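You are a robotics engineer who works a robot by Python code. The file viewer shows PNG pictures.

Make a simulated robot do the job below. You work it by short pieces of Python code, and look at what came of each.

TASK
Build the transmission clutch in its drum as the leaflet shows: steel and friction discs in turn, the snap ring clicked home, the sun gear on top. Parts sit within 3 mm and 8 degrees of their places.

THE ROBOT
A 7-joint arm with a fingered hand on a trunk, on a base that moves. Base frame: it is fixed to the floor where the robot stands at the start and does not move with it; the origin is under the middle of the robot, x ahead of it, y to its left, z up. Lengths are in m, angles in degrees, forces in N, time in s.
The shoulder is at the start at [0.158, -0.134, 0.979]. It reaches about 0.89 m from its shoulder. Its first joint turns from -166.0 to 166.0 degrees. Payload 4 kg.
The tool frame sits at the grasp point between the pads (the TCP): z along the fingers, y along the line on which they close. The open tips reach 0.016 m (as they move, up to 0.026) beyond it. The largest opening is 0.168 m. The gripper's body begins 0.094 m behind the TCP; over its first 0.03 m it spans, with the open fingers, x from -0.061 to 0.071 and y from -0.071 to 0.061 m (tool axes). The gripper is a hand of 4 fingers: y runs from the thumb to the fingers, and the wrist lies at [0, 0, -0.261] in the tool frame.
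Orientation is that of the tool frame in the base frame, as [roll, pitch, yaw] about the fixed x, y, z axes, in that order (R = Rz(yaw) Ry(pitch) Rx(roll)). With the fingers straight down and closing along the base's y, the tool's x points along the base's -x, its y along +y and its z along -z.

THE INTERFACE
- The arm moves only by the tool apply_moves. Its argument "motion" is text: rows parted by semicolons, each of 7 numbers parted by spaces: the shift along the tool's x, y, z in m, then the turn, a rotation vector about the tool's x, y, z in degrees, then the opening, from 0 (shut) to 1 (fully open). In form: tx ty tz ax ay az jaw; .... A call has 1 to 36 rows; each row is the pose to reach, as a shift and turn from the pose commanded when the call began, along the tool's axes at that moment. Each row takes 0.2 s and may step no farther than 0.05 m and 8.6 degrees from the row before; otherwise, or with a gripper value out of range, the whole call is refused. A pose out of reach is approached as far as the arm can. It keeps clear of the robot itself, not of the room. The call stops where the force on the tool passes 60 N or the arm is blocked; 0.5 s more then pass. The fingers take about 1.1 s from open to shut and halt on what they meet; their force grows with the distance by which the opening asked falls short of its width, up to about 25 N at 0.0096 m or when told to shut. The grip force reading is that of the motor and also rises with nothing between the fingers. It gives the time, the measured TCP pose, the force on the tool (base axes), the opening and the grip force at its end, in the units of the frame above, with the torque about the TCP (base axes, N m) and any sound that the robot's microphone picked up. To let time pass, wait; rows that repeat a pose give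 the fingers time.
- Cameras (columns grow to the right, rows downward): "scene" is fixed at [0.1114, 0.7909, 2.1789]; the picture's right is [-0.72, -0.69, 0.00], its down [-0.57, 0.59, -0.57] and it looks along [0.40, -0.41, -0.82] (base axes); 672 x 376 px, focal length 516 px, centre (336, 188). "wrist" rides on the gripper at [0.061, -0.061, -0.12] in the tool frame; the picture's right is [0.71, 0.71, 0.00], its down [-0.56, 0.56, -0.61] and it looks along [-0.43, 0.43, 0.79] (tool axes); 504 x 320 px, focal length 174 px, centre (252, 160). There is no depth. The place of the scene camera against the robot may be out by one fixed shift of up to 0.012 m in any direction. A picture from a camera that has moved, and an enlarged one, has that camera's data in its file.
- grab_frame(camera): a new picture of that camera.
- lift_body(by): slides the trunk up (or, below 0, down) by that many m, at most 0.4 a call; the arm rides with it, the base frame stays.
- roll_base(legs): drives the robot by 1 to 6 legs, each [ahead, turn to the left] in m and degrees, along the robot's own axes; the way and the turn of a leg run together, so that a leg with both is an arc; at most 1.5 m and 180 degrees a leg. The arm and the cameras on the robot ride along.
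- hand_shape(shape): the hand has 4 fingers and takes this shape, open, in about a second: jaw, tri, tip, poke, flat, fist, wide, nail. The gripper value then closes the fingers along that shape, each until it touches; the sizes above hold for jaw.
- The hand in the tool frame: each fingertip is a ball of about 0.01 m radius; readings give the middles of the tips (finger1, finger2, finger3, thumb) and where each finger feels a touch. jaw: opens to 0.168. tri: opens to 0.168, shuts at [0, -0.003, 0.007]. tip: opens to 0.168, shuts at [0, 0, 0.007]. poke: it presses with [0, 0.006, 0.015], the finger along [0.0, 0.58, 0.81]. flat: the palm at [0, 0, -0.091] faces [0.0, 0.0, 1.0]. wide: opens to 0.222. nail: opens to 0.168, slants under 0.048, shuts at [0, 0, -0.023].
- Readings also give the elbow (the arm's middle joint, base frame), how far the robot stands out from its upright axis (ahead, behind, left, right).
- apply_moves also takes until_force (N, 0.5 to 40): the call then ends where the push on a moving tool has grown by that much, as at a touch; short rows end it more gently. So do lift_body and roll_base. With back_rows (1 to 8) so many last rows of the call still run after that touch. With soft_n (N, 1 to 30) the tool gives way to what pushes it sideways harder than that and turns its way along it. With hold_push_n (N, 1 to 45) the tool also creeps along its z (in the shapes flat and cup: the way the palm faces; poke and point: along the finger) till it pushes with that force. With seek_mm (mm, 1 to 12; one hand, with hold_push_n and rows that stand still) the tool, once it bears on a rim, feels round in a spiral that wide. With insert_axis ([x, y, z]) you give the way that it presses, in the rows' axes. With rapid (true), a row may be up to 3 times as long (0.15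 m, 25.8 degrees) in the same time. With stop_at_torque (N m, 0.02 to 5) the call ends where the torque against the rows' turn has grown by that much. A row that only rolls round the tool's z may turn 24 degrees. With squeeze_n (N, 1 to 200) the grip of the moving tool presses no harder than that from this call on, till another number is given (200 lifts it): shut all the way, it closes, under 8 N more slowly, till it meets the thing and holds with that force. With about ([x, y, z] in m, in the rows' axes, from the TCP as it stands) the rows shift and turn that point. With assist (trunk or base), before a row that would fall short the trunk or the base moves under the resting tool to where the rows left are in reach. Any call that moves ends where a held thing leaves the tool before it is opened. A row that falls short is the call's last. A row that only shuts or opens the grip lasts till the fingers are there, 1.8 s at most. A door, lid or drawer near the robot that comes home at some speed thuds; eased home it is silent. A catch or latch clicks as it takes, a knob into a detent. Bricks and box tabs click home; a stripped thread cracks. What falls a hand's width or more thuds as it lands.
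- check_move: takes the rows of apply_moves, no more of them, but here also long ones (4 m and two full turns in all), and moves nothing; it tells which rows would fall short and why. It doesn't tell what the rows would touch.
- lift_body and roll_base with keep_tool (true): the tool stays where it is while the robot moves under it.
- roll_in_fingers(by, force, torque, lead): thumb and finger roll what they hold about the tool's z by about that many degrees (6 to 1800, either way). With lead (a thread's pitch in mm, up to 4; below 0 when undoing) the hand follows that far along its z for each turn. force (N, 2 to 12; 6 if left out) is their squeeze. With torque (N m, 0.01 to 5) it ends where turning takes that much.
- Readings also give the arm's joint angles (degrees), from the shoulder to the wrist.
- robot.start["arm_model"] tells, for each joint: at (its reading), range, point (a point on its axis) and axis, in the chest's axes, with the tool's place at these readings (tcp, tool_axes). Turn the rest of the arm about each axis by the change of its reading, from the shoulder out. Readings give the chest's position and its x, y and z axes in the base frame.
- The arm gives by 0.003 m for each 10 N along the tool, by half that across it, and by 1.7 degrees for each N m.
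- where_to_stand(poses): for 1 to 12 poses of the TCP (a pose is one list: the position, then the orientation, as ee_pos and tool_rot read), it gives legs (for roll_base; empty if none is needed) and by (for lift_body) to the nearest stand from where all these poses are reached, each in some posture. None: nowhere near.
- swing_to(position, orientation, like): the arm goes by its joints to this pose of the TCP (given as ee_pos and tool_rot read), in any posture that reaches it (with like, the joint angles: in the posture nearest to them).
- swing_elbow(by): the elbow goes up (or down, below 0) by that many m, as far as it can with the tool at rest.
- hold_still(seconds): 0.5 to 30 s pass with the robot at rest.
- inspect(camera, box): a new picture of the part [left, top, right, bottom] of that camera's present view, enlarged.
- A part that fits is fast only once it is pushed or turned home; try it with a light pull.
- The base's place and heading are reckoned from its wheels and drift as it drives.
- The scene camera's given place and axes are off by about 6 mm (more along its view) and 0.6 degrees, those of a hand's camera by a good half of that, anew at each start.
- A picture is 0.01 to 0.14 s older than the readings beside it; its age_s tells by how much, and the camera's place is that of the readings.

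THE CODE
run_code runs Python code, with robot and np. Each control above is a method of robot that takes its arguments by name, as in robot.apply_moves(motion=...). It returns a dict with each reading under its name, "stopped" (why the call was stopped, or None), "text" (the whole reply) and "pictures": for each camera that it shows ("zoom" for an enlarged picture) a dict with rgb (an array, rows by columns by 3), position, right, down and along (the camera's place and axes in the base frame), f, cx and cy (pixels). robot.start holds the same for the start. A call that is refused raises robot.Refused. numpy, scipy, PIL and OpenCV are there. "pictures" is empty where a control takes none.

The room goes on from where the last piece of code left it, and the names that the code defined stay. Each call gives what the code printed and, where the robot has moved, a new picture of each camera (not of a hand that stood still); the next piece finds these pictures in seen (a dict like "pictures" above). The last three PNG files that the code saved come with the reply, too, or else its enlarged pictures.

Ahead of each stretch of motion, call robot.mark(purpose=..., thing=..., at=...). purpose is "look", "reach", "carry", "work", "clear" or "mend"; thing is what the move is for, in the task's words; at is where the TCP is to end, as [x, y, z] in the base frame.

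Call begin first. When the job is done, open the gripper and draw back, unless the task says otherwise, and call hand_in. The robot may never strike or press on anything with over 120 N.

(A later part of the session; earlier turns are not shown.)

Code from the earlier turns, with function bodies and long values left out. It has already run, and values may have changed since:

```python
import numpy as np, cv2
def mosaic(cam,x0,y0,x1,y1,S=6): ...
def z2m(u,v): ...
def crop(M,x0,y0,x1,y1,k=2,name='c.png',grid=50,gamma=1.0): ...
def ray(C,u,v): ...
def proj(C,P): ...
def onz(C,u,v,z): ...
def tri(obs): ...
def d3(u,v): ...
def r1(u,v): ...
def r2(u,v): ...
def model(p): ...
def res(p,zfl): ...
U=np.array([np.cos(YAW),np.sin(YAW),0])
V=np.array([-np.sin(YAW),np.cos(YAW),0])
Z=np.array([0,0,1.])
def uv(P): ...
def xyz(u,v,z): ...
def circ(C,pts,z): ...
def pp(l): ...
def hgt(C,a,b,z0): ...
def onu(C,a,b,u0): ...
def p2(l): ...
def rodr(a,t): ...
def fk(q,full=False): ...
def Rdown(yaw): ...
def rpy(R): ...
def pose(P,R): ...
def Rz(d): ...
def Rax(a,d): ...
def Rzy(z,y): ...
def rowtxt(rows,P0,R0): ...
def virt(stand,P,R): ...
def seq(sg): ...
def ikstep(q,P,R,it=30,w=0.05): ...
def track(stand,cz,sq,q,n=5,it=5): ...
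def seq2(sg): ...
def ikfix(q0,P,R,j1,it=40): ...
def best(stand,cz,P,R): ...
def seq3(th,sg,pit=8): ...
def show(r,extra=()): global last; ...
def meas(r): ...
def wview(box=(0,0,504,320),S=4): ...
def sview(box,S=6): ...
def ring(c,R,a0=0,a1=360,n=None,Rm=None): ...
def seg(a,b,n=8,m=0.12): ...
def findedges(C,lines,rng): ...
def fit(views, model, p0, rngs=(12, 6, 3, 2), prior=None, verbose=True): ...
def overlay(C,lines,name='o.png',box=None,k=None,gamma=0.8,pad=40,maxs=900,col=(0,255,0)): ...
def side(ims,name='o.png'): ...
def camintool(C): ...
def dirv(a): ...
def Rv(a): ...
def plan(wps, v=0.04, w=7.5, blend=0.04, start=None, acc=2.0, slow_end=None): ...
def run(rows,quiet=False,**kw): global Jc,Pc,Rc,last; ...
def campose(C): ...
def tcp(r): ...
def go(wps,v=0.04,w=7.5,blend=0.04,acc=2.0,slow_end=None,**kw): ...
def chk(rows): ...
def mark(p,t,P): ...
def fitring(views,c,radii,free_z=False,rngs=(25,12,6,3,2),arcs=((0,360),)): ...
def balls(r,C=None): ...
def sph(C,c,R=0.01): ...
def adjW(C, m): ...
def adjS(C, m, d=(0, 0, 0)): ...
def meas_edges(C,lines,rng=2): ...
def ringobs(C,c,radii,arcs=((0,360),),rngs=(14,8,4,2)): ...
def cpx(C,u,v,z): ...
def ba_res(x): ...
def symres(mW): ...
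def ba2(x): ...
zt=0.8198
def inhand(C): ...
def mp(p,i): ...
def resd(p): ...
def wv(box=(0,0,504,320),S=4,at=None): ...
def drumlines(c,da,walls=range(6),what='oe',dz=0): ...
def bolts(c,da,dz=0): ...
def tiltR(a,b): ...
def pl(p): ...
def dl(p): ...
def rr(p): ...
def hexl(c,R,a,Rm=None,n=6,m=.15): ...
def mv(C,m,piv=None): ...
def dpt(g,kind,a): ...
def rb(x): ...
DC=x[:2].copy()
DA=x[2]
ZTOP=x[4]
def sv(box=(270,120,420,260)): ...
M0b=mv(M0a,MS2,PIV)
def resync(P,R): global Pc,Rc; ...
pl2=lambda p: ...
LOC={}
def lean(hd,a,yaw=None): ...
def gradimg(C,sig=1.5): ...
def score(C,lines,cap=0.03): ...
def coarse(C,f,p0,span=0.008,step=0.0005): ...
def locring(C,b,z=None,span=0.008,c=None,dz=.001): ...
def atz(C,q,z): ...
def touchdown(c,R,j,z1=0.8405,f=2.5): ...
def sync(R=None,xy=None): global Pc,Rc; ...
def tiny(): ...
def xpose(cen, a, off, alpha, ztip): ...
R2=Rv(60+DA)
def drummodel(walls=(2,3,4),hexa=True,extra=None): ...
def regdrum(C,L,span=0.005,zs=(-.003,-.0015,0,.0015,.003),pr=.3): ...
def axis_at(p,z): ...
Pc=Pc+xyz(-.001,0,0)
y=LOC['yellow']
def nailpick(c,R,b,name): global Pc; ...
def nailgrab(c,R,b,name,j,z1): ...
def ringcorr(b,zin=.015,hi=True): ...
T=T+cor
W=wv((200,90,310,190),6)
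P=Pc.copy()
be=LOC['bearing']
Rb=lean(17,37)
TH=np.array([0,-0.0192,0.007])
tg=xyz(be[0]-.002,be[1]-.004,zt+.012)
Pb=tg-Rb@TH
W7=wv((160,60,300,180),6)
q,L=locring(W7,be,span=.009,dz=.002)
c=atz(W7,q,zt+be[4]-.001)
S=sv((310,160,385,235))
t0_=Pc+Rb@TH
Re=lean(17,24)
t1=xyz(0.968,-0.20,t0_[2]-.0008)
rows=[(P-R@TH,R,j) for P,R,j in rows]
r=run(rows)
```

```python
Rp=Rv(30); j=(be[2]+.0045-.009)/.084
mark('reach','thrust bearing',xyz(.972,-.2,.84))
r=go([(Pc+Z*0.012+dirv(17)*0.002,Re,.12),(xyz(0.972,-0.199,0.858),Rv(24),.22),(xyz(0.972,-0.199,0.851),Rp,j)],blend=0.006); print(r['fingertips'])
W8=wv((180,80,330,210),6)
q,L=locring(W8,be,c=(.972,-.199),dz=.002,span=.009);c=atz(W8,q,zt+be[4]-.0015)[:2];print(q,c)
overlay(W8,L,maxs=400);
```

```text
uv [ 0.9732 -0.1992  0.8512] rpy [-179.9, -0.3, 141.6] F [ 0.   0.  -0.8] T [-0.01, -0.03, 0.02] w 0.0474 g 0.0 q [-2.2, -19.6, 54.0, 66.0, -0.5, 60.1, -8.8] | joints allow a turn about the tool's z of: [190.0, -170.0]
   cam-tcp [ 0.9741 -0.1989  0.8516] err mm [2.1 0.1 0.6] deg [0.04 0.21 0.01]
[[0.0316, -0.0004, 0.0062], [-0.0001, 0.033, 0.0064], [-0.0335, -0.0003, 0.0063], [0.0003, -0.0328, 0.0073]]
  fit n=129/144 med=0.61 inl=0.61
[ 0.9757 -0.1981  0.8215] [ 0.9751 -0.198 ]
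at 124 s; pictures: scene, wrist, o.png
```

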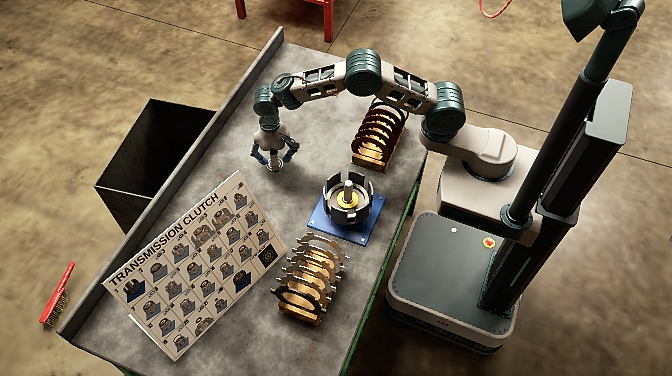

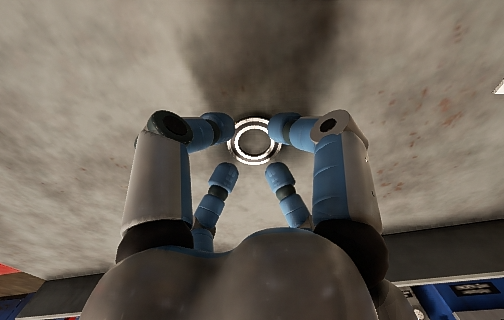

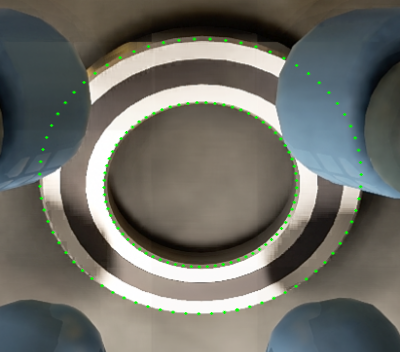

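```python
c=np.array([0.9753,-0.1976])
run([(xyz(*c,0.847),Rp,j)],quiet=True)
ok=nailgrab(c,Rp,be,'thrust bearing',j,0.8445); print(ok)
if ok:
    rows=plan([(xyz(0.962,-0.195,0.90),Rp,0),(xyz(0.84,-0.16,1.0),R2,0),(xyz(.6905,-.1175,0.999),R2,0)],blend=0.06,v=0.035)
    r=run(rows)
    def ringcorr(b,zin=.0158,hi=True):
        W=wv((130,0,390,260),6)
        Ld=drummodel(extra=[ring(xyz(*DC,.8878),.052,110,280)]) if hi else drummodel(walls=(2,3),extra=[ring(xyz(*DC,.8878),.052,130,260)])
        p,Lf=regdrum(W,Ld);print('drum off',p[:3]*1000,p[3:])
        q,L=locring(W,b,z=Pc[2]-zin,c=uv(Pc),span=.002,dz=.00003);print('ring in hand',(q-uv(Pc))*1000)
        cor=axis_at(p,q[2])-q[:2];print('corr',cor*1000)
        return cor,overlay(W,Lf+L,None,box=[250,100,1350,1250],k=.4,gamma=.6),p
    cor,im1,p=ringcorr(be); T=uv(Pc)[:2]+cor
    if np.linalg.norm(cor)<.003:
        r=go([(xyz(*T,0.994),R2,0),(xyz(*T,0.917),R2,0)],v=0.015,blend=0.004,until_force=4)
        cor,im2,p=ringcorr(be,hi=False); side([im1,im2])
    else: side([im1])
```

```text
uv [ 0.9774 -0.197   0.8392] rpy [-180.0, -0.3, 141.6] F [-0.3 -0.8  2.2] T [0.05, 0.05, 0.04] w 0.0475 g 0.1 q [-2.7, -18.9, 56.2, 64.5, -0.6, 59.3, -8.8] STOP stopped in row 9: the force on the tool changed by as much as was asked; the commanded pose now lies on the row's line, as far along as the tool got | touch: [[0.0288, -0.0003, 0.015], None, None, None] | joints allow a turn about the tool's z of: [190.0, -170.0] | stopped in row 9: the force on the tool changed by as much as was asked; the commanded pose now lies on the row's line, as far along as the tool got
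   cam-tcp [ 0.977  -0.1963  0.8397] err mm [1.7 1.3 5.2] deg [ 0.2   0.09 -0.07]
[[0.0332, 0.0004, 0.0072], [-0.0001, 0.033, 0.0064], [-0.0335, -0.0003, 0.0063], [0.0003, -0.0328, 0.0073]]
uv [ 0.9761 -0.1956  0.8401] rpy [179.9, -0.3, 141.7] F [-0.6  1.7  4.4] T [0.03, 0.01, -0.01] w 0.0421 g 3.8 q [-2.6, -19.1, 55.8, 64.9, -0.7, 59.3, -8.7] | touch: [[0.0249, 0.0013, 0.0158], None, [-0.0298, 0.0002, 0.0153], None] | joints allow a turn about the tool's z of: [190.0, -170.0]
   cam-tcp [ 0.9751 -0.1963  0.8404] err mm [-0.2  1.3  0.6] deg [ 0.28  0.12 -0.01]
[[0.0238, 0.0008, 0.0066], [-0.0011, 0.0309, 0.0069], [-0.0305, -0.0003, 0.0068], [-0.0001, -0.0321, 0.0068]]
uv [ 0.976  -0.1978  0.8554] rpy [-180.0, -0.2, 141.4] F [-0.3  0.2 -1. ] T [-0.02, -0.01, -0.02] w 0.0396 g 4.6 q [-2.7, -18.9, 54.3, 64.7, -0.5, 61.1, -8.9] | touch: [[0.0254, -0.0004, 0.017], [-0.0029, 0.0265, 0.0166], [-0.0289, -0.0017, 0.0166], None] | joints allow a turn about the tool's z of: [190.0, -170.0]
   cam-tcp [ 0.9769 -0.1969  0.8558] err mm [ 1.6  0.7 -0. ] deg [-0.07  0.13 -0.08]
True
uv [ 0.6894 -0.1169  0.9973] rpy [179.8, 0.3, 171.9] F [-0.4 -0.2 -0.3] T [-0.02, 0.02, -0.01] w 0.0397 g 4.0 q [-5.4, -49.9, 0.9, 117.0, 0.6, 61.9, -6.4] | touch: [[0.0264, -0.0004, 0.0164], [-0.0025, 0.0273, 0.0172], [-0.0292, -0.0023, 0.0165], None] | joints allow a turn about the tool's z of: [190.0, -170.0]
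   cam-tcp [ 0.69   -0.1165  0.9993] err mm [-0.5  1.   0.3] deg [-0.05 -0.34 -0.08]
  fit n=164/175 med=0.52 inl=0.71
drum off [ 0.1201 -2.1277  0.8284] [-0.4411  0.3818 -0.0691]
  fit n=102/144 med=0.43 inl=0.68
ring in hand [  0.2923  -2.3048 -15.8093]
corr [0.8928 1.0261]
uv [ 0.6921 -0.1175  0.9164] rpy [179.9, 0.1, 172.1] F [-0.3 -0.3  1. ] T [0.01, 0.08, -0.04] w 0.0397 g 3.7 q [-5.0, -50.0, 10.2, 123.9, 0.1, 45.7, -6.4] | touch: [[0.0256, -0.0016, 0.0178], [-0.0008, 0.0256, 0.0172], [-0.0288, -0.0016, 0.0171], None] | joints allow a turn about the tool's z of: [190.0, -170.0]
   cam-tcp [ 0.6905 -0.1174  0.9176] err mm [-0.9 -1.   0.6] deg [ 0.01 -0.18 -0.1 ]
  fit n=128/144 med=0.64 inl=0.68
drum off [ 0.4958 -0.8069  0.446 ] [-0.4988  0.1205 -0.1927]
  fit n=68/144 med=1.04 inl=0.50
ring in hand [ -0.7877   0.569  -15.801 ]
corr [ 1.058  -2.2171]
at 149 s; pictures: scene, wrist, o.png
```

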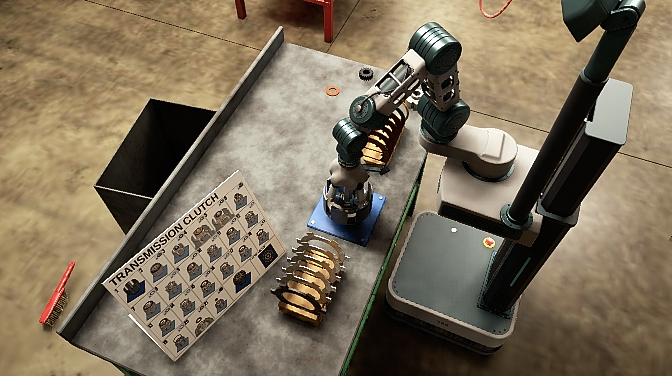

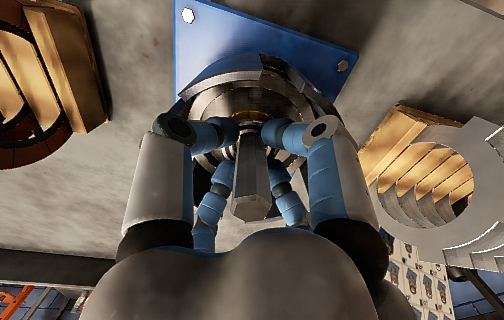

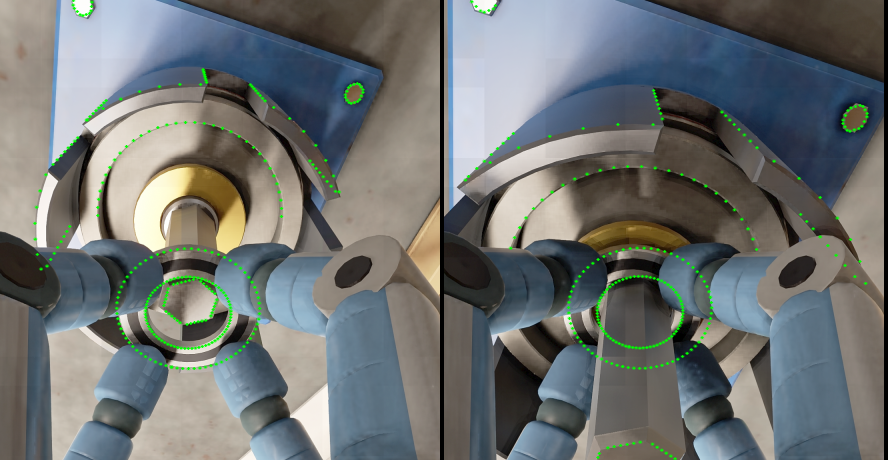

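```python
T=T+[0,.00075]
r=go([(xyz(*T,0.9162),R2,0),(xyz(*T,0.904),R2,0)],v=0.003,blend=0.001,until_force=4)
sync(R2,T)
W=wv((200,90,310,190),6);S=sv((310,160,385,235))
side([overlay(W,[ring(xyz(*DC,.893),.0157,n=20)],None,box=[100,50,560,500],k=1,gamma=.5),overlay(S,[ring(xyz(*DC,.893),.0157,n=20)],None,pad=50,gamma=.6,maxs=450)])
```

```text
uv [ 0.6914 -0.1166  0.9149] rpy [179.8, 0.1, 172.0] F [-1.5  1.4 -0.6] T [0.02, 0.03, -0.02] w 0.0397 g 3.5 q [-5.0, -50.0, 10.4, 124.1, 0.1, 45.3, -6.3] STOP stopped in row 4: the force on the tool changed by as much as was asked; the commanded pose now lies on the row's line, as far along as the tool got | touch: [[0.0276, -0.003, 0.0173], [-0.0012, 0.0266, 0.0158], [-0.0274, 0.0006, 0.0172], [-0.0031, -0.0296, 0.0158]] | joints allow a turn about the tool's z of: [190.0, -170.0] | stopped in row 4: the force on the tool changed by as much as was asked; the commanded pose now lies on the row's line, as far along as the tool got
   cam-tcp [ 0.6911 -0.1164  0.9149] err mm [-0.3 -0.6 10.9] deg [ 0.06 -0.27 -0.16]
at 152 s; pictures: scene, wrist, o.png
```

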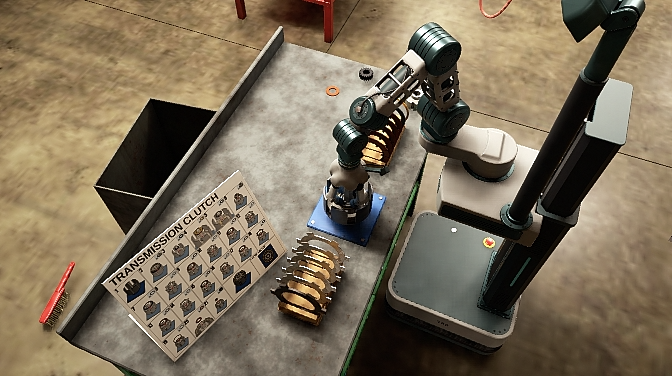

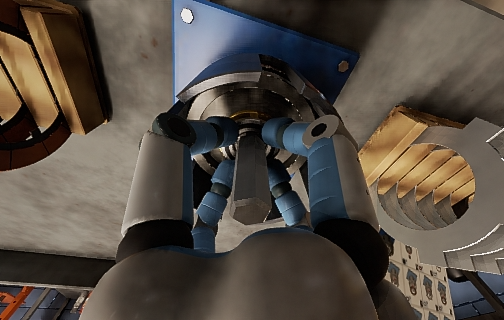

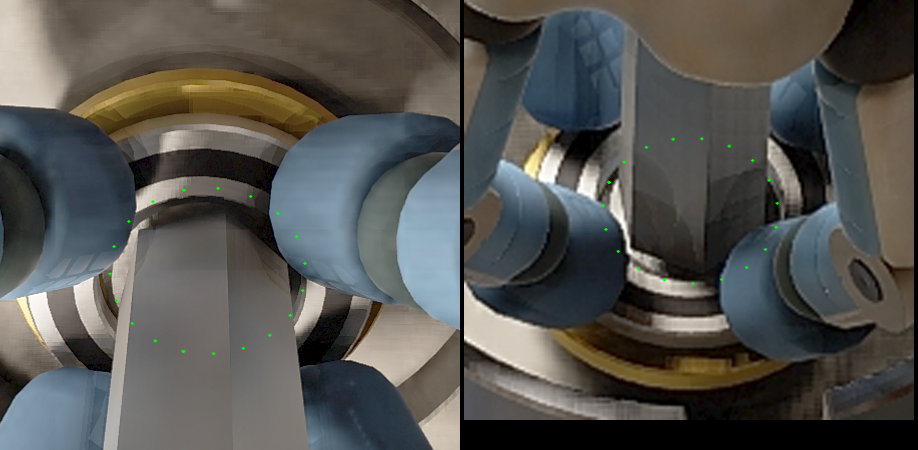

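```python
T=T+[-.0006,.0006]
r=go([(xyz(*T,Pc[2]-.0003),R2,0),(xyz(*T,0.904),R2,0)],v=0.003,blend=0.001,until_force=6)
sync(R2,T)
W=wv((200,90,310,190),6);S=sv((310,160,385,235))
side([overlay(W,[ring(xyz(*DC,.893),.0157,n=20)],None,box=[100,50,560,500],k=1,gamma=.5),overlay(S,[ring(xyz(*DC,.893),.0157,n=20)],None,pad=50,gamma=.6,maxs=450)])
```

```text
uv [ 0.6914 -0.116   0.9107] rpy [179.8, 0.1, 172.0] F [-2.  -0.3  1.9] T [0.01, 0.04, 0.0] w 0.0397 g 4.3 q [-5.1, -49.9, 10.7, 124.1, 0.1, 44.9, -6.2] STOP stopped in row 4: the force on the tool changed by as much as was asked; the commanded pose now lies on the row's line, as far along as the tool got | touch: [[0.0269, -0.0017, 0.0181], None, [-0.0281, -0.0001, 0.0169], [-0.0037, -0.029, 0.0155]] | joints allow a turn about the tool's z of: [190.0, -170.0] | stopped in row 4: the force on the tool changed by as much as was asked; the commanded pose now lies on the row's line, as far along as the tool got
   cam-tcp [ 0.6908 -0.1155  0.913 ] err mm [-0.  -0.4  9. ] deg [ 0.1  -0.17 -0.19]
at 153 s; pictures: scene, wrist, o.png
```

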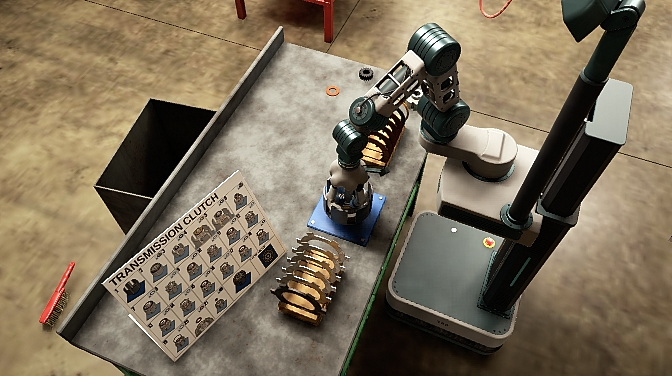

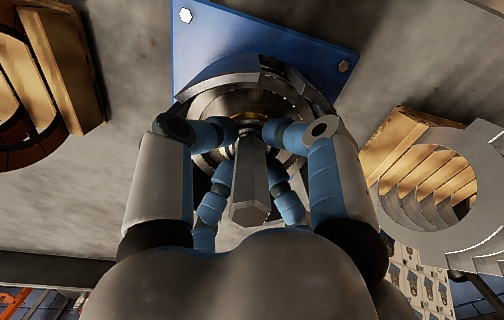

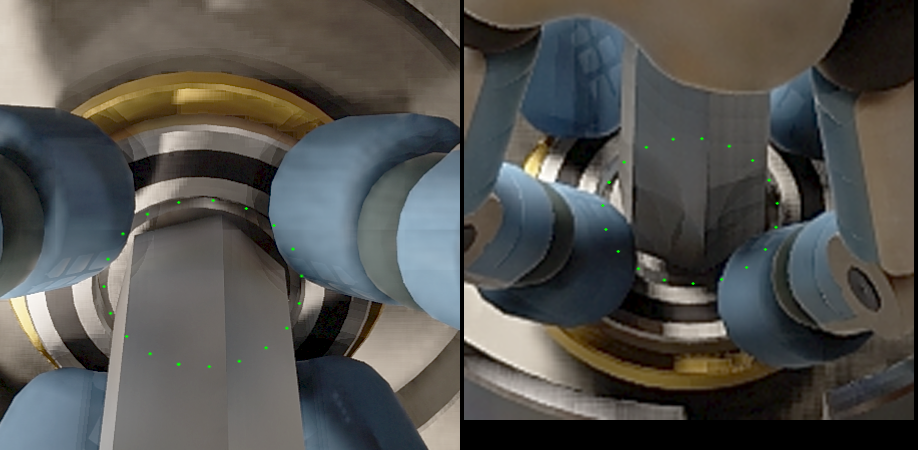

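```python
mark('clear','thrust bearing',xyz(*T,1.0))
P=Pc.copy()
r=run([(P+Z*.001,R2,.26),(P+Z*.003,R2,.29)]+plan([(xyz(*T,0.997),R2,.35)],start=(P+Z*.003,R2,.29),v=0.03,slow_end=0.5),squeeze_n=200,quiet=True)
hv=[(1217,136),(1287,129),(1336,170),(1315,218),(1243,223),(1195,182)]
H=np.array([uv(onz(M0b,*r1(*t),zt+.0454)) for t in hv]);c=H.mean(0);print(c,np.linalg.norm(H-c,axis=1),np.degrees(np.arctan2(H[:,1]-c[1],H[:,0]-c[0]))%60)
def hubm(p,Rm=None,full=True):
    # p: u,v,ztop of boss,angle,hexR,bossR,bodyR,boss h,groove hw,groove R
    Rm=np.c_[U,V,Z] if Rm is None else Rm; c=xyz(*p[:3]); cb=c-Rm[:,2]*p[7]
    L=hexl(c,p[4],p[3],Rm)+[ring(c,p[5],Rm=Rm,n=36)]
    for i in range(6):
        a=p[3]+60*i+GOFF; e=np.cos(np.radians(a))*Rm[:,0]+np.sin(np.radians(a))*Rm[:,1]; t=np.cross(Rm[:,2],e)
        L.append(ring(cb,p[6],a+10,a+50,Rm=Rm))
        L+=[seg(cb+e*p[9]+t*s*p[8],cb+e*(p[6]-.0003)+t*s*p[8],4,.2) for s in (1,-1)]+[seg(cb+e*p[9]+t*p[8],cb+e*p[9]-t*p[8],4,.2)]
    return L
G=np.array([uv(onz(M0b,*r1(*t),zt+.0322)) for t in [(1165,357),(1222,374),(1178,334),(1228,346),(1372,362),(1412,336),(1352,341),(1391,316)]])
print(np.linalg.norm(G[:,:2]-c[:2],axis=1),np.degrees(np.arctan2(G[:,1]-c[1],G[:,0]-c[0]))%60)
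tiny()
```

```text
[ 0.6389 -0.6439  0.8652] [0.014  0.0141 0.0141 0.0143 0.014  0.0141] [30.3613 30.0647 29.7898 29.8328 29.1974 29.3091]
[0.0418 0.0419 0.0349 0.0342 0.0419 0.041  0.0354 0.0346] [22.278  38.2703 21.4708 38.1152 19.842  35.0855 19.1754 36.7433]
at 155 s; pictures: scene, wrist, t.png
```

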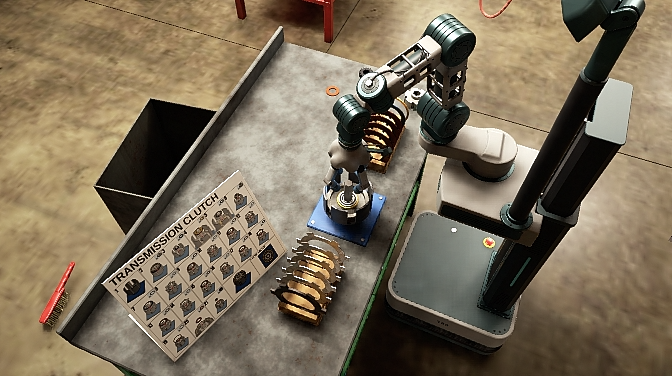

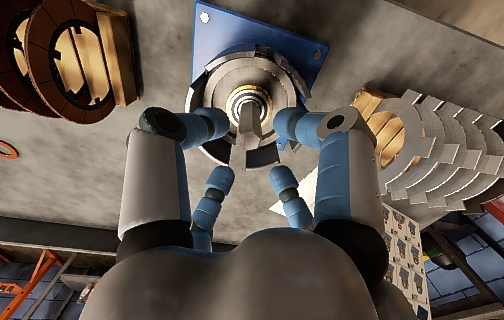

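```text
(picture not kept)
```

```python
GOFF=0
S=sv((310,160,385,235))
for nm,b_,z in (('bearing',be,.893),('yellow',y,.889)):
    q=fit([S],lambda p,i:[ring(xyz(*DC,p[0]),b_[2],20,200)],[z],rngs=(4,2));print(nm,q)
hp=fit([M0b],lambda p,i:hubm(p),[c[0],c[1],zt+.0454,29.5,.0141,.020,.041,.0132,.0055,.034],rngs=(4,2),prior=[1,1,1e-5,10,1,1,1,.002,1,1]);print(hp)
Rp=Rv(hp[3]-15)
mark('reach','hub',xyz(hp[0],hp[1],0.852))
rows=plan([(xyz(0.68,-0.30,1.02),Rv(50),.45),(xyz(hp[0]+.005,hp[1]+.02,1.01),Rv(20),.56),(xyz(hp[0],hp[1],0.895),Rp,.60)],blend=0.06); chk(rows)
r=run(rows);print(r['fingertips'])
W8=wv((160,40,350,220),6)
p=coarse(W8,hubm,hp,.007); hq=fit([W8],lambda p,i:hubm(p),p,rngs=(8,4,2),prior=[1,1,.002,10,.001,.001,.0001,.002,.001,.001]);print(hq)
side([overlay(W8,hubm(hq),None,maxs=600),overlay(S,[ring(xyz(*DC,.893),be[2],n=20)],None,pad=70,maxs=500)])
```

```text
fit n=36/36 med=0.34 inl=0.83
bearing [0.8933]
  fit n=36/36 med=0.33 inl=0.83
yellow [0.8884]
Traceback (most recent call last):
  File "code77", line 6, in <module>
    hp=fit([M0b],lambda p,i:hubm(p),[c[0],c[1],zt+.0454,29.5,.0141,.020,.041,.0132,.0055,.034],rngs=(4,2),prior=[1,1,1e-5,10,1,1,1,.002,1,1]);print(hp)
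  File "code15", line 34, in fit
    s=least_squares(res,p,loss='cauchy',f_scale=max(0.6,rg/4),x_scale='jac'); p=s.x
  File "code15", line 31, in res
    o=[(((proj(C,np.vstack(model(x,i)))-E[i][0])*E[i][1]).sum(1)*E[i][2]) for i,C in enumerate(views)]
          ~~~~~~~~~~~~~~~~~~~~~~~~~~~~~^~~~~~~~
ValueError: operands could not be broadcast together with shapes (191,2) (192,2)
at 155 s; pictures: 783_zoom.png, 784_zoom.png
```

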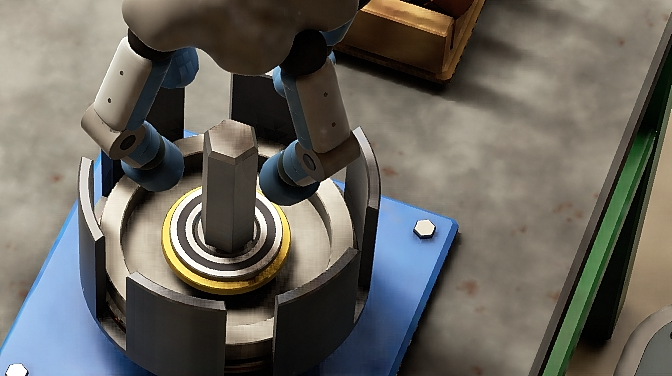

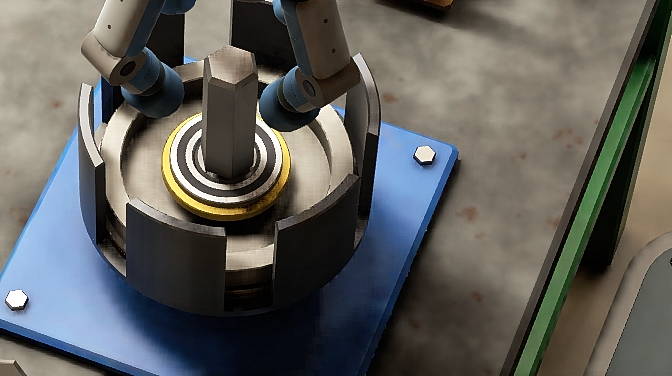

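```python
def ring(c,R,a0=0,a1=360,n=None,Rm=None):
    n=n or max(6,int(abs(a1-a0)/5+0.37)); a=np.radians(np.linspace(a0,a1,n))
    e1,e2=(U,V) if Rm is None else (Rm[:,0],Rm[:,1])
    return np.asarray(c)+R*(np.outer(np.cos(a),e1)+np.outer(np.sin(a),e2))
hp=fit([M0b],lambda p,i:hubm(p),[c[0],c[1],zt+.0454,29.5,.0141,.020,.041,.0132,.0055,.034],rngs=(4,2),prior=[1,1,1e-5,10,1,1,1,.002,1,1]);print(hp)
Rp=Rv(hp[3]-15)
mark('reach','hub',xyz(hp[0],hp[1],0.852))
rows=plan([(xyz(0.68,-0.30,1.02),Rv(50),.45),(xyz(hp[0]+.005,hp[1]+.02,1.01),Rv(20),.56),(xyz(hp[0],hp[1],0.895),Rp,.60)],blend=0.06); chk(rows)
r=run(rows);print(r['fingertips'])
W8=wv((160,40,350,220),6)
p=coarse(W8,hubm,hp,.007); hq=fit([W8],lambda p,i:hubm(p),p,rngs=(8,4,2),prior=[1,1,.002,10,.001,.001,.0001,.002,.001,.001]);print(hq)
overlay(W8,hubm(hq),maxs=600);
```

```text
fit n=184/192 med=0.24 inl=0.99
[ 0.6387 -0.6434  0.8652 29.3945  0.0143  0.0199  0.0405  0.0142  0.0053  0.0337]
check: every row is in reach
uv [ 0.6406 -0.6434  0.8944] rpy [-179.9, 0.0, 126.2] F [ 0.2  0.3 -0.4] T [0.01, 0.04, -0.01] w 0.0998 g 0.0 q [56.9, -28.0, 1.0, 141.5, 0.1, 37.6, -44.5] | joints allow a turn about the tool's z of: [240.0, -140.0]
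   cam-tcp [ 0.6404 -0.6438  0.8958] err mm [ 1.6 -0.4  0.8] deg [-0.05 -0.    0.05]
[[0.0587, -0.0003, 0.0067], [-0.0008, 0.0591, 0.0076], [-0.0586, 0.0, 0.008], [-0.0001, -0.0604, 0.007]]
  fit n=192/192 med=0.32 inl=0.86
[ 0.636  -0.6446  0.8623 29.2138  0.0146  0.02    0.0405  0.0143  0.0055  0.0337]
at 159 s; pictures: scene, wrist, o.png
```

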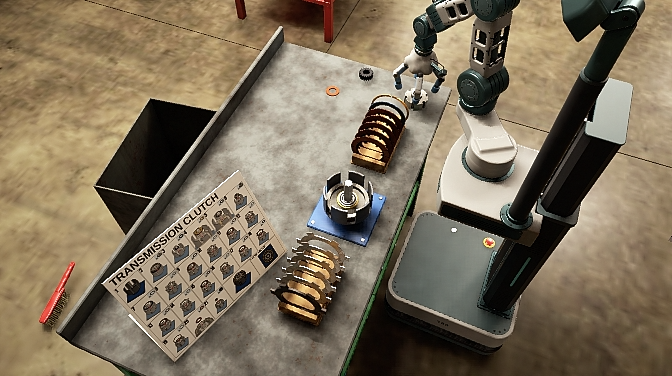

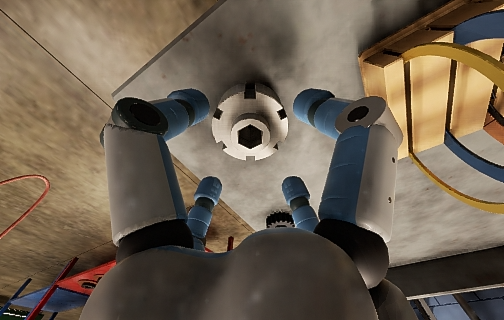

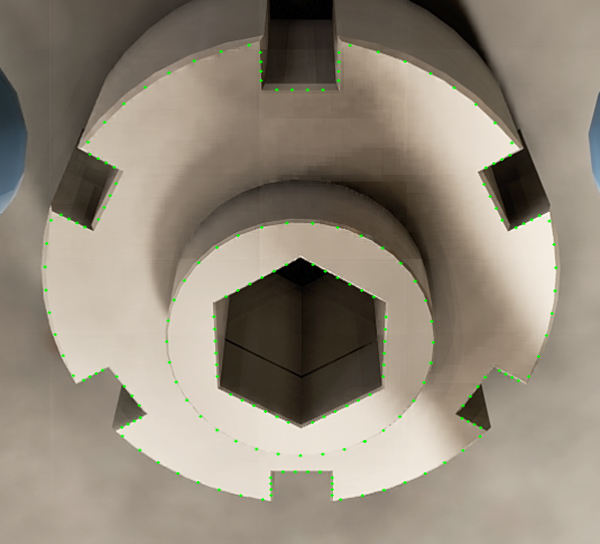

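```python
c=hq[:2]+[0,.0004]; Rp=Rv(hq[3]-15); P=xyz(*c,0.8495)
go([(xyz(*c,0.875),Rp,.58),(P,Rp,.56)],v=0.015,blend=0.01,quiet=True)
r=run([(P,Rp,.36)]*2,squeeze_n=18); print(r['fingertips'])
R3=Rv(45+DA)
mark('carry','hub',xyz(*DC,0.923))
rows=plan([(P+Z*0.05,Rp,.36),(xyz(0.645,-0.60,1.03),Rv(18),.36),(xyz(0.68,-0.25,1.025),Rv(40),.36),(xyz(.6905,-.1175,1.012),R3,.36)],blend=0.06,v=0.04); chk(rows)
r=run(rows+[rows[-1]]*2)
def hubcorr(first=True):
    global hin
    W=wv((130,0,390,260),6)
    p,Lf=regdrum(W,drummodel(walls=(2,3),hexa=not first));print('drum off',p[:3]*1000,p[3:])
    f=lambda x: hubm(np.r_[x[:4],hq[4:]],tiltR(x[4],x[5]))
    x0=np.r_[uv(Pc)+([0,0,.0128] if first else hin[:3]),DA,0,0]
    x=fit([W],lambda x,i:f(x),coarse(W,f,x0,.003),rngs=(8,4,2)); hin=np.r_[x[:3]-uv(Pc),x[3:]];print('hub in hand',hin[:3]*1000,hin[3:])
    bot=xyz(*x[:3])-tiltR(x[4],x[5])[:,2]*0.0454
    cor=axis_at(p,bot[2])-uv(bot)[:2];print('corr',cor*1000,'yaw',DA+p[5]-x[3],'tilt',p[3]-x[4],p[4]-x[5],'bottom',bot[2]-p[2])
    overlay(W,Lf+f(x),box=[250,100,1350,1250],k=.6,gamma=.7); return cor,DA+p[5]-x[3]
cor,dy=hubcorr()
```

```text
uv [ 0.6378 -0.643   0.8487] rpy [-180.0, 0.0, 126.2] F [ 0.  -0.2  0. ] T [0.06, -0.01, -0.02] w 0.0761 g 18.1 q [59.3, -31.3, 10.7, 142.8, 0.0, 26.6, -43.5] | mean force: [-0.47, -0.19, 0.2] | touch: [[0.0406, 0.0005, 0.0073], [-0.0001, 0.0397, 0.0064], [-0.0388, -0.0003, 0.0077], [0.0002, -0.0412, 0.0066]] | joints allow a turn about the tool's z of: [240.0, -140.0]
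   cam-tcp [ 0.6386 -0.6428  0.8495] err mm [2.6 1.4 0. ] deg [-0.13 -0.02  0.36]
[[0.0486, -0.0003, 0.007], [0.0007, 0.0461, 0.0059], [-0.046, -0.0001, 0.0072], [-0.0001, -0.0462, 0.0057]]
check: every row is in reach
uv [ 0.6912 -0.1174  1.0118] rpy [-180.0, 0.1, 157.2] F [-0.9 -1.2 -4.7] T [-0.05, 0.03, 0.01] w 0.076 g 17.5 q [-3.7, -51.8, 0.8, 114.0, 0.1, 65.2, 8.9] | mean force: [-0.14, 0.39, -4.33] | touch: [[0.0414, -0.0007, 0.0071], [0.0001, 0.0408, 0.0058], [-0.04, 0.0002, 0.0071], [0.0, -0.0407, 0.0058]] | joints allow a turn about the tool's z of: [170.0, -180.0]
   cam-tcp [ 0.6905 -0.1163  1.013 ] err mm [0.  1.2 1. ] deg [-0.07 -0.    0.17]
  fit n=79/82 med=0.46 inl=0.71
drum off [ 0.1982 -1.959  -1.7326] [-0.0327 -0.0173 -0.1209]
  fit n=187/192 med=0.52 inl=0.81
hub in hand [ 2.4895 -0.2158 13.2911] [ 0.2984 -0.3858  0.2816]
corr [-1.3463 -0.9424] yaw -0.0031054328699585687 tilt 0.35307380373116143 -0.29889747393741556 bottom 0.9816253350808042
at 167 s; pictures: scene, wrist, o.png
```

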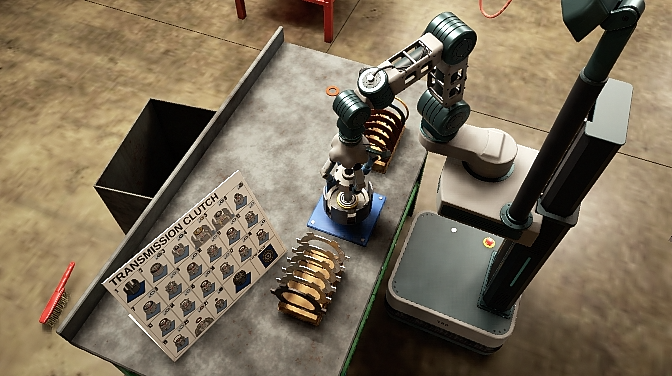

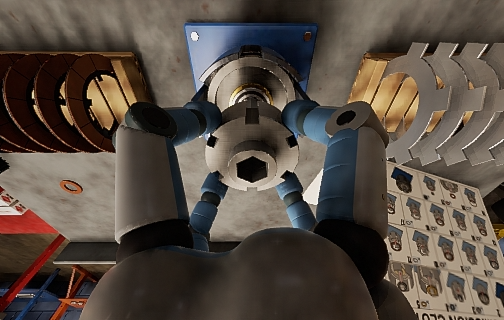

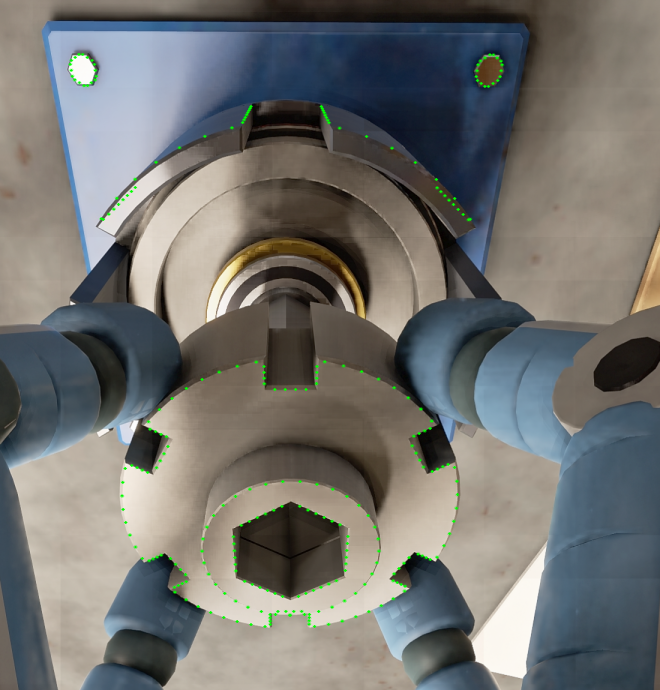

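```python
S=sv()
f=lambda x: hubm(np.r_[x[:3],DA,hq[4:]])
x0=np.r_[DC,Pc[2]+.017]
xs=fit([S],lambda x,i:f(x),coarse(S,f,x0,.004),rngs=(4,2),prior=[1,1,1e-5]);print((DC-xs[:2])*1000)
W=wv((130,0,390,260),6); p,Lf=regdrum(W,drummodel(walls=(2,3),hexa=False))
c0=xyz(*DC,ZTOP); Wr=mv(W,np.r_[-xyz(*p[:3]),-xyz(*p[3:])],c0+xyz(*p[:3]))
f2=lambda x: hubm(np.r_[x[:4],hq[4:]*x[4]])
xb=fit([Wr,S],lambda x,i:f2(x),[*(uv(Pc)+hin[:3]-p[:3]),DA,1],rngs=(6,4,2));print(xb,(DC-xb[:2])*1000)
overlay(S,f2(xb),pad=60,maxs=600);
```

```text
fit n=134/192 med=0.34 inl=0.85
[ 1.1593 -1.7331]
  fit n=81/82 med=0.52 inl=0.73
  fit n=324/384 med=0.84 inl=0.58
[ 0.6914 -0.1159  1.0286  0.5557  0.9832] [-0.1212 -1.1484]
at 167 s; pictures: o.png
```

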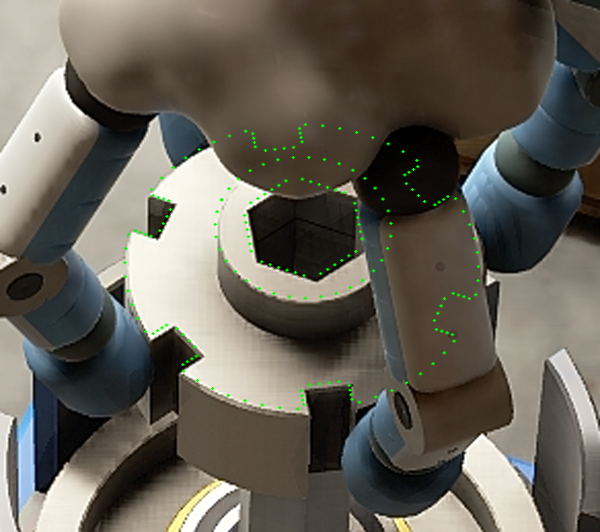

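```python
T=uv(Pc)[:2]+[.0004,-.0012]
rows=[(xyz(*T,1.008),R3,.36)]+[(xyz(*T,1.005-.003*i),R3,.36) for i in range(6)]
r=run(rows+[rows[-1]]*2,until_force=6)
```

```text
uv [ 0.6915 -0.1189  0.9896] rpy [-179.9, 0.0, 157.2] F [-2.6  1.1 -3.6] T [0.04, 0.02, -0.04] w 0.0761 g 18.0 q [-3.2, -52.0, 2.6, 116.7, -0.1, 60.7, 8.8] | mean force: [-2.4, 0.96, -3.6] | touch: [[0.0403, -0.0008, 0.007], [-0.0003, 0.0394, 0.0059], [-0.0401, 0.0004, 0.0054], [0.0004, -0.0399, 0.0065]] | joints allow a turn about the tool's z of: [170.0, -180.0]
   cam-tcp [ 0.6907 -0.118   0.99  ] err mm [-0.2  0.7  0. ] deg [-0.15 -0.01  0.14]
at 169 s; pictures: scene, wrist
```

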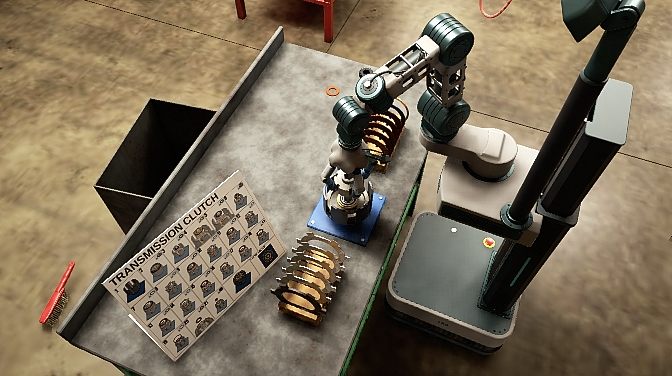

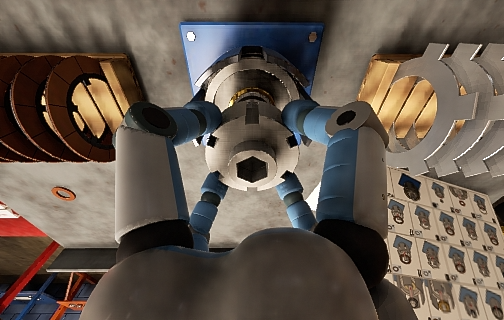

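```python
T=T+[-.0008,.0003]
r=go([(xyz(*T,0.988),R3,.36),(xyz(*T,0.918),R3,.36)],v=0.005,blend=0.001,until_force=8)
```

```text
uv [ 0.6905 -0.1179  0.9258] rpy [180.0, 0.2, 157.1] F [-0.5 -1.  -1.8] T [-0.01, -0.04, 0.0] w 0.0762 g 17.7 q [-3.2, -52.4, 9.6, 122.5, 0.1, 47.9, 9.0] STOP stopped in row 16: the force on the tool changed by as much as was asked; the commanded pose now lies on the row's line, as far along as the tool got | touch: [[0.0408, -0.0004, 0.0063], [-0.0008, 0.0402, 0.0058], [-0.0405, 0.0001, 0.0059], [-0.0006, -0.0401, 0.0058]] | joints allow a turn about the tool's z of: [180.0, -180.0] | stopped in row 16: the force on the tool changed by as much as was asked; the commanded pose now lies on the row's line, as far along as the tool got
   cam-tcp [ 0.6912 -0.1165  0.9266] err mm [1.1 1.9 8.6] deg [-0.12 -0.04  0.18]
at 173 s; pictures: scene, wrist
```

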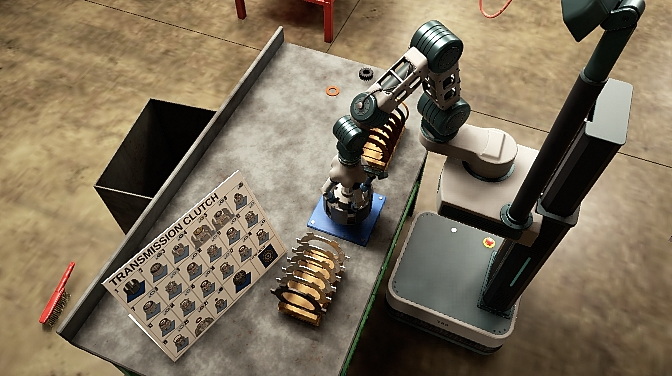

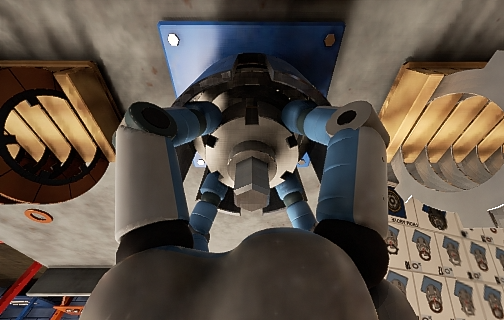

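```python
sync(R3,T)
mark('clear','hub',xyz(*T,1.02))
P=Pc.copy()
r=run([(P,R3,.49),(P+Z*.002,R3,.50)]+plan([(xyz(*T,1.02),R3,.52)],start=(P+Z*.002,R3,.50),v=0.03),squeeze_n=200)
WA=wv((0,0,504,320),5);SA=sv((260,80,420,340))
p,Lf=regdrum(WA,drummodel(walls=(2,3),hexa=True));print('drum off',p[:3]*1000,p[3:]); pA=p
WAr=mv(WA,np.r_[-xyz(*p[:3]),-xyz(*p[3:])],c0+xyz(*p[:3]))
f2=lambda x: hubm(np.r_[x[:4],hq[4:]*x[4]])
xb=fit([WAr,SA],lambda x,i:f2(x),[*DC,.9395,DA,1],rngs=(6,4,2));print(xb,(xb[:2]-DC)*1000)
side([overlay(WAr,f2(xb)+drumlines(DC,DA,range(6),'o'),None,maxs=700),overlay(SA,f2(xb),None,pad=60,maxs=600)])
```

```text
uv [ 0.6905 -0.1173  1.0192] rpy [180.0, 0.1, 157.1] F [-0.4  0.3 -0.5] T [-0.01, -0.04, -0.04] w 0.0873 g 0.1 q [-4.3, -50.8, -0.2, 113.8, 0.1, 66.4, 8.4] | joints allow a turn about the tool's z of: [180.0, -180.0]
   cam-tcp [ 0.691  -0.1182  1.0198] err mm [ 0.9  0.2 -0.2] deg [-0.05 -0.    0.07]
  fit n=113/118 med=0.40 inl=0.66
drum off [ 0.35   -0.907  -1.7334] [-0.2783  0.699  -0.2963]
  fit n=340/384 med=0.60 inl=0.71
[ 0.6913 -0.1168  0.9411  0.4799  1.0011] [0.1118 0.194 ]
at 175 s; pictures: scene, wrist, o.png
```

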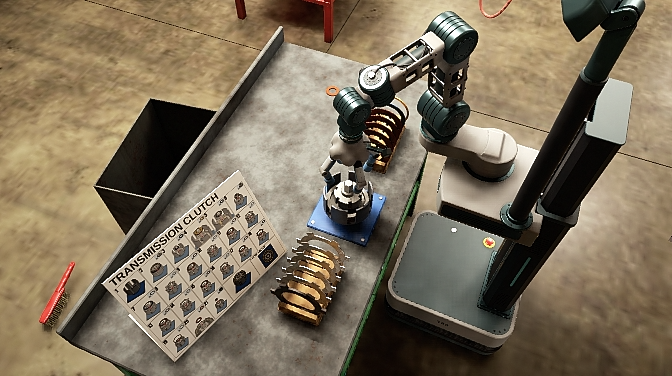

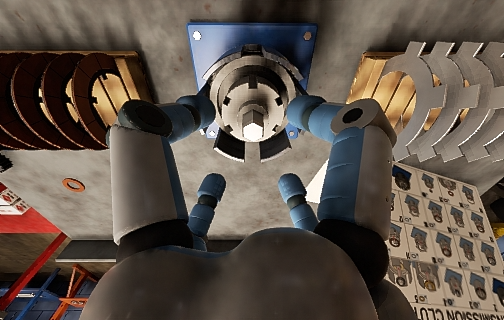

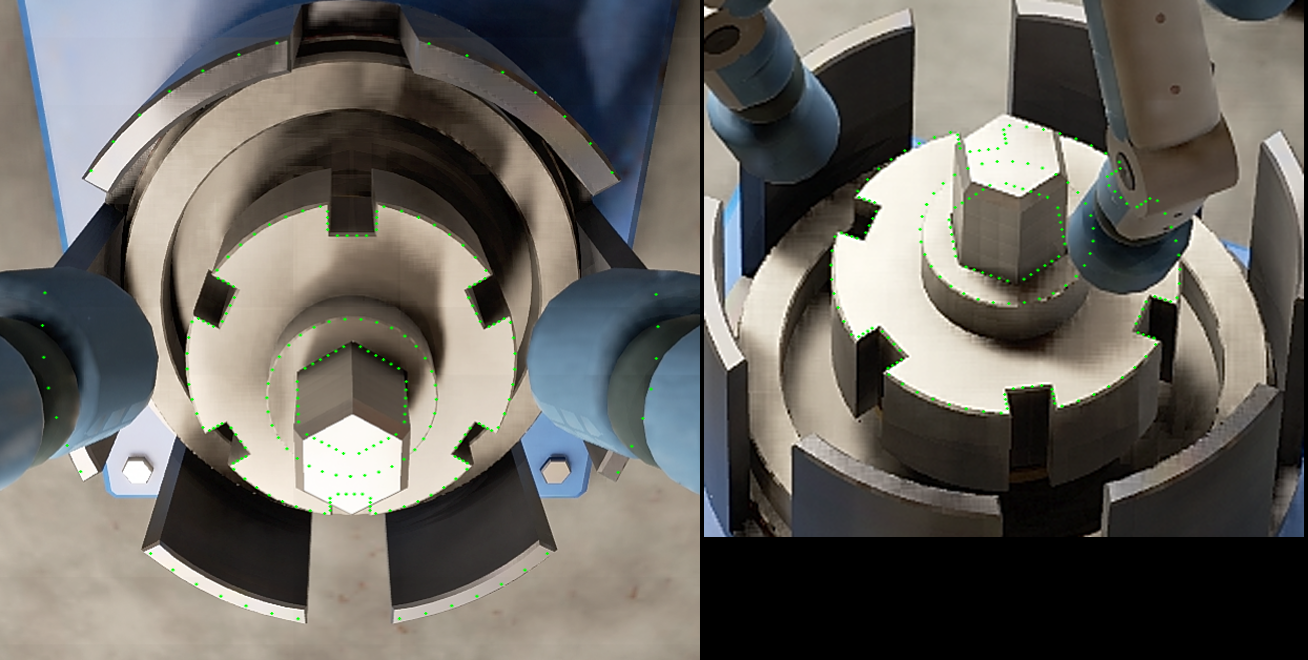

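```python
a=crop(WAr,0,200,720,800,1.1,None or 'a.png',grid=100,gamma=.5); b_=crop(WAr,1700,170,2520,850,1.0,'a.png',grid=100,gamma=.8); side([a,b_],'a.png')
```

```text
at 175 s; pictures: a.png
```

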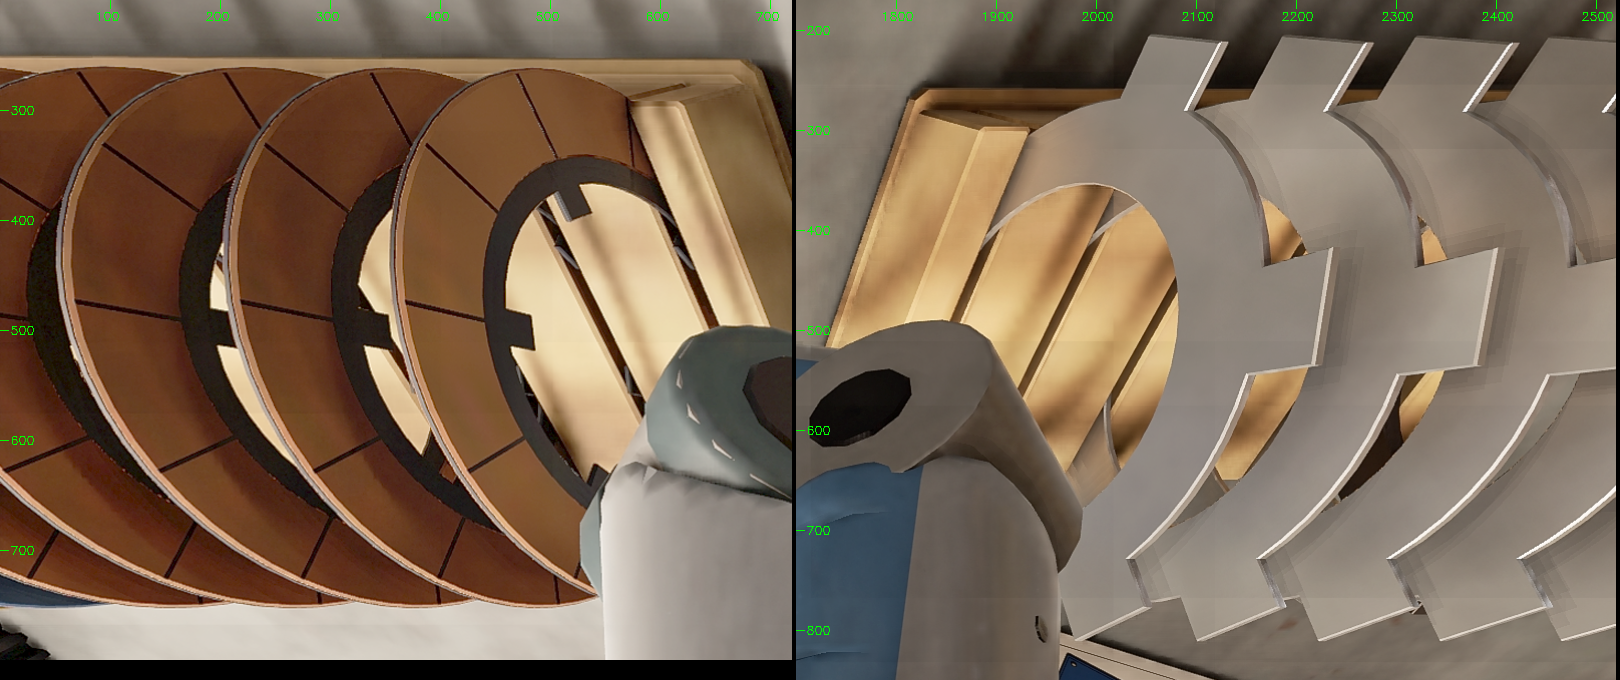

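```python
for n,a,b_ in [('tab180 top',r2(1491,523),(2120,212)),('tab180 bot',r2(1486,592),(2054,205)),('tab120 a',r2(1196,208),(2215,535)),('tab120 b',r2(1310,290),(2229,419)),('tab60 a',r2(824,71),(2052,778)),('tooth180 top',r1(615,1268),(519.5,400)),('tooth120',r1(548,1155),(484,485))]:
    P,e=tri([(M0b,*a),(WAr,*b_)]);print(n,uv(P),e)
RK=Rz(DA)@np.c_[U,Z,-V]   # disc axes in rack: e1 along the slot, e2 up, e3 = -v
def steel(c,Rm,g,tabs=range(6),arcs=range(6),inner=((0,360),),ang=0):
    Ro,Ri,w,Rt=g[:4];L=[];h=np.degrees(np.arcsin(w/Ro))
    for i in tabs:
        a=np.radians(ang+60*i);e=np.cos(a)*Rm[:,0]+np.sin(a)*Rm[:,1];t=np.cross(Rm[:,2],e)
        L+=[seg(c+e*np.sqrt(Ro**2-w*w)+t*s*w,c+e*Rt+t*s*w,6) for s in(1,-1)]+[seg(c+e*Rt+t*w,c+e*Rt-t*w,8)]
    for i in arcs: L.append(ring(c,Ro,ang+60*i+12,ang+60*i+48,n=9,Rm=Rm))
    for a in inner: L.append(ring(c,Ri,ang+a[0],ang+a[1],n=int((a[1]-a[0])/5),Rm=Rm))
    return L
def fric(c,Rm,g,teeth=range(6),arcs=range(6),outer=((0,360),),ang=0,lining=True):
    Ro,Ri,w,Rt,Rl=g[:5];L=[]
    for i in teeth:
        a=np.radians(ang+60*i);e=np.cos(a)*Rm[:,0]+np.sin(a)*Rm[:,1];t=np.cross(Rm[:,2],e)
        L+=[seg(c+e*Ri+t*s*w,c+e*Rt+t*s*w,4,.2) for s in(1,-1)]+[seg(c+e*Rt+t*w,c+e*Rt-t*w,5,.2)]
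    for i in arcs: L.append(ring(c,Ri,ang+60*i+9,ang+60*i+51,n=8,Rm=Rm))
    for a in outer:
        L.append(ring(c,Ro,ang+a[0],ang+a[1],n=int((a[1]-a[0])/5),Rm=Rm))
        if lining: L.append(ring(c,Rl,ang+a[0],ang+a[1],n=int((a[1]-a[0])/5),Rm=Rm))
    return L
```

```text
tab180 top [0.6112 0.0713 0.9109] [0.0001, 0.0001]
tab180 bot [0.6112 0.0721 0.8897] [0.0, 0.0]
tab120 a [0.6597 0.071  0.974 ] [0.0001, 0.0001]
tab120 b [0.6412 0.0712 0.9622] [0.0001, 0.0001]
tab60 a [0.7188 0.0717 0.9754] [0.0001, 0.0001]
tooth180 top [ 0.6583 -0.315   0.8924] [0.0, 0.0]
tooth120 [ 0.6724 -0.3144  0.9176] [0.0001, 0.0001]
at 175 s; pictures: none, as the robot has not moved
```

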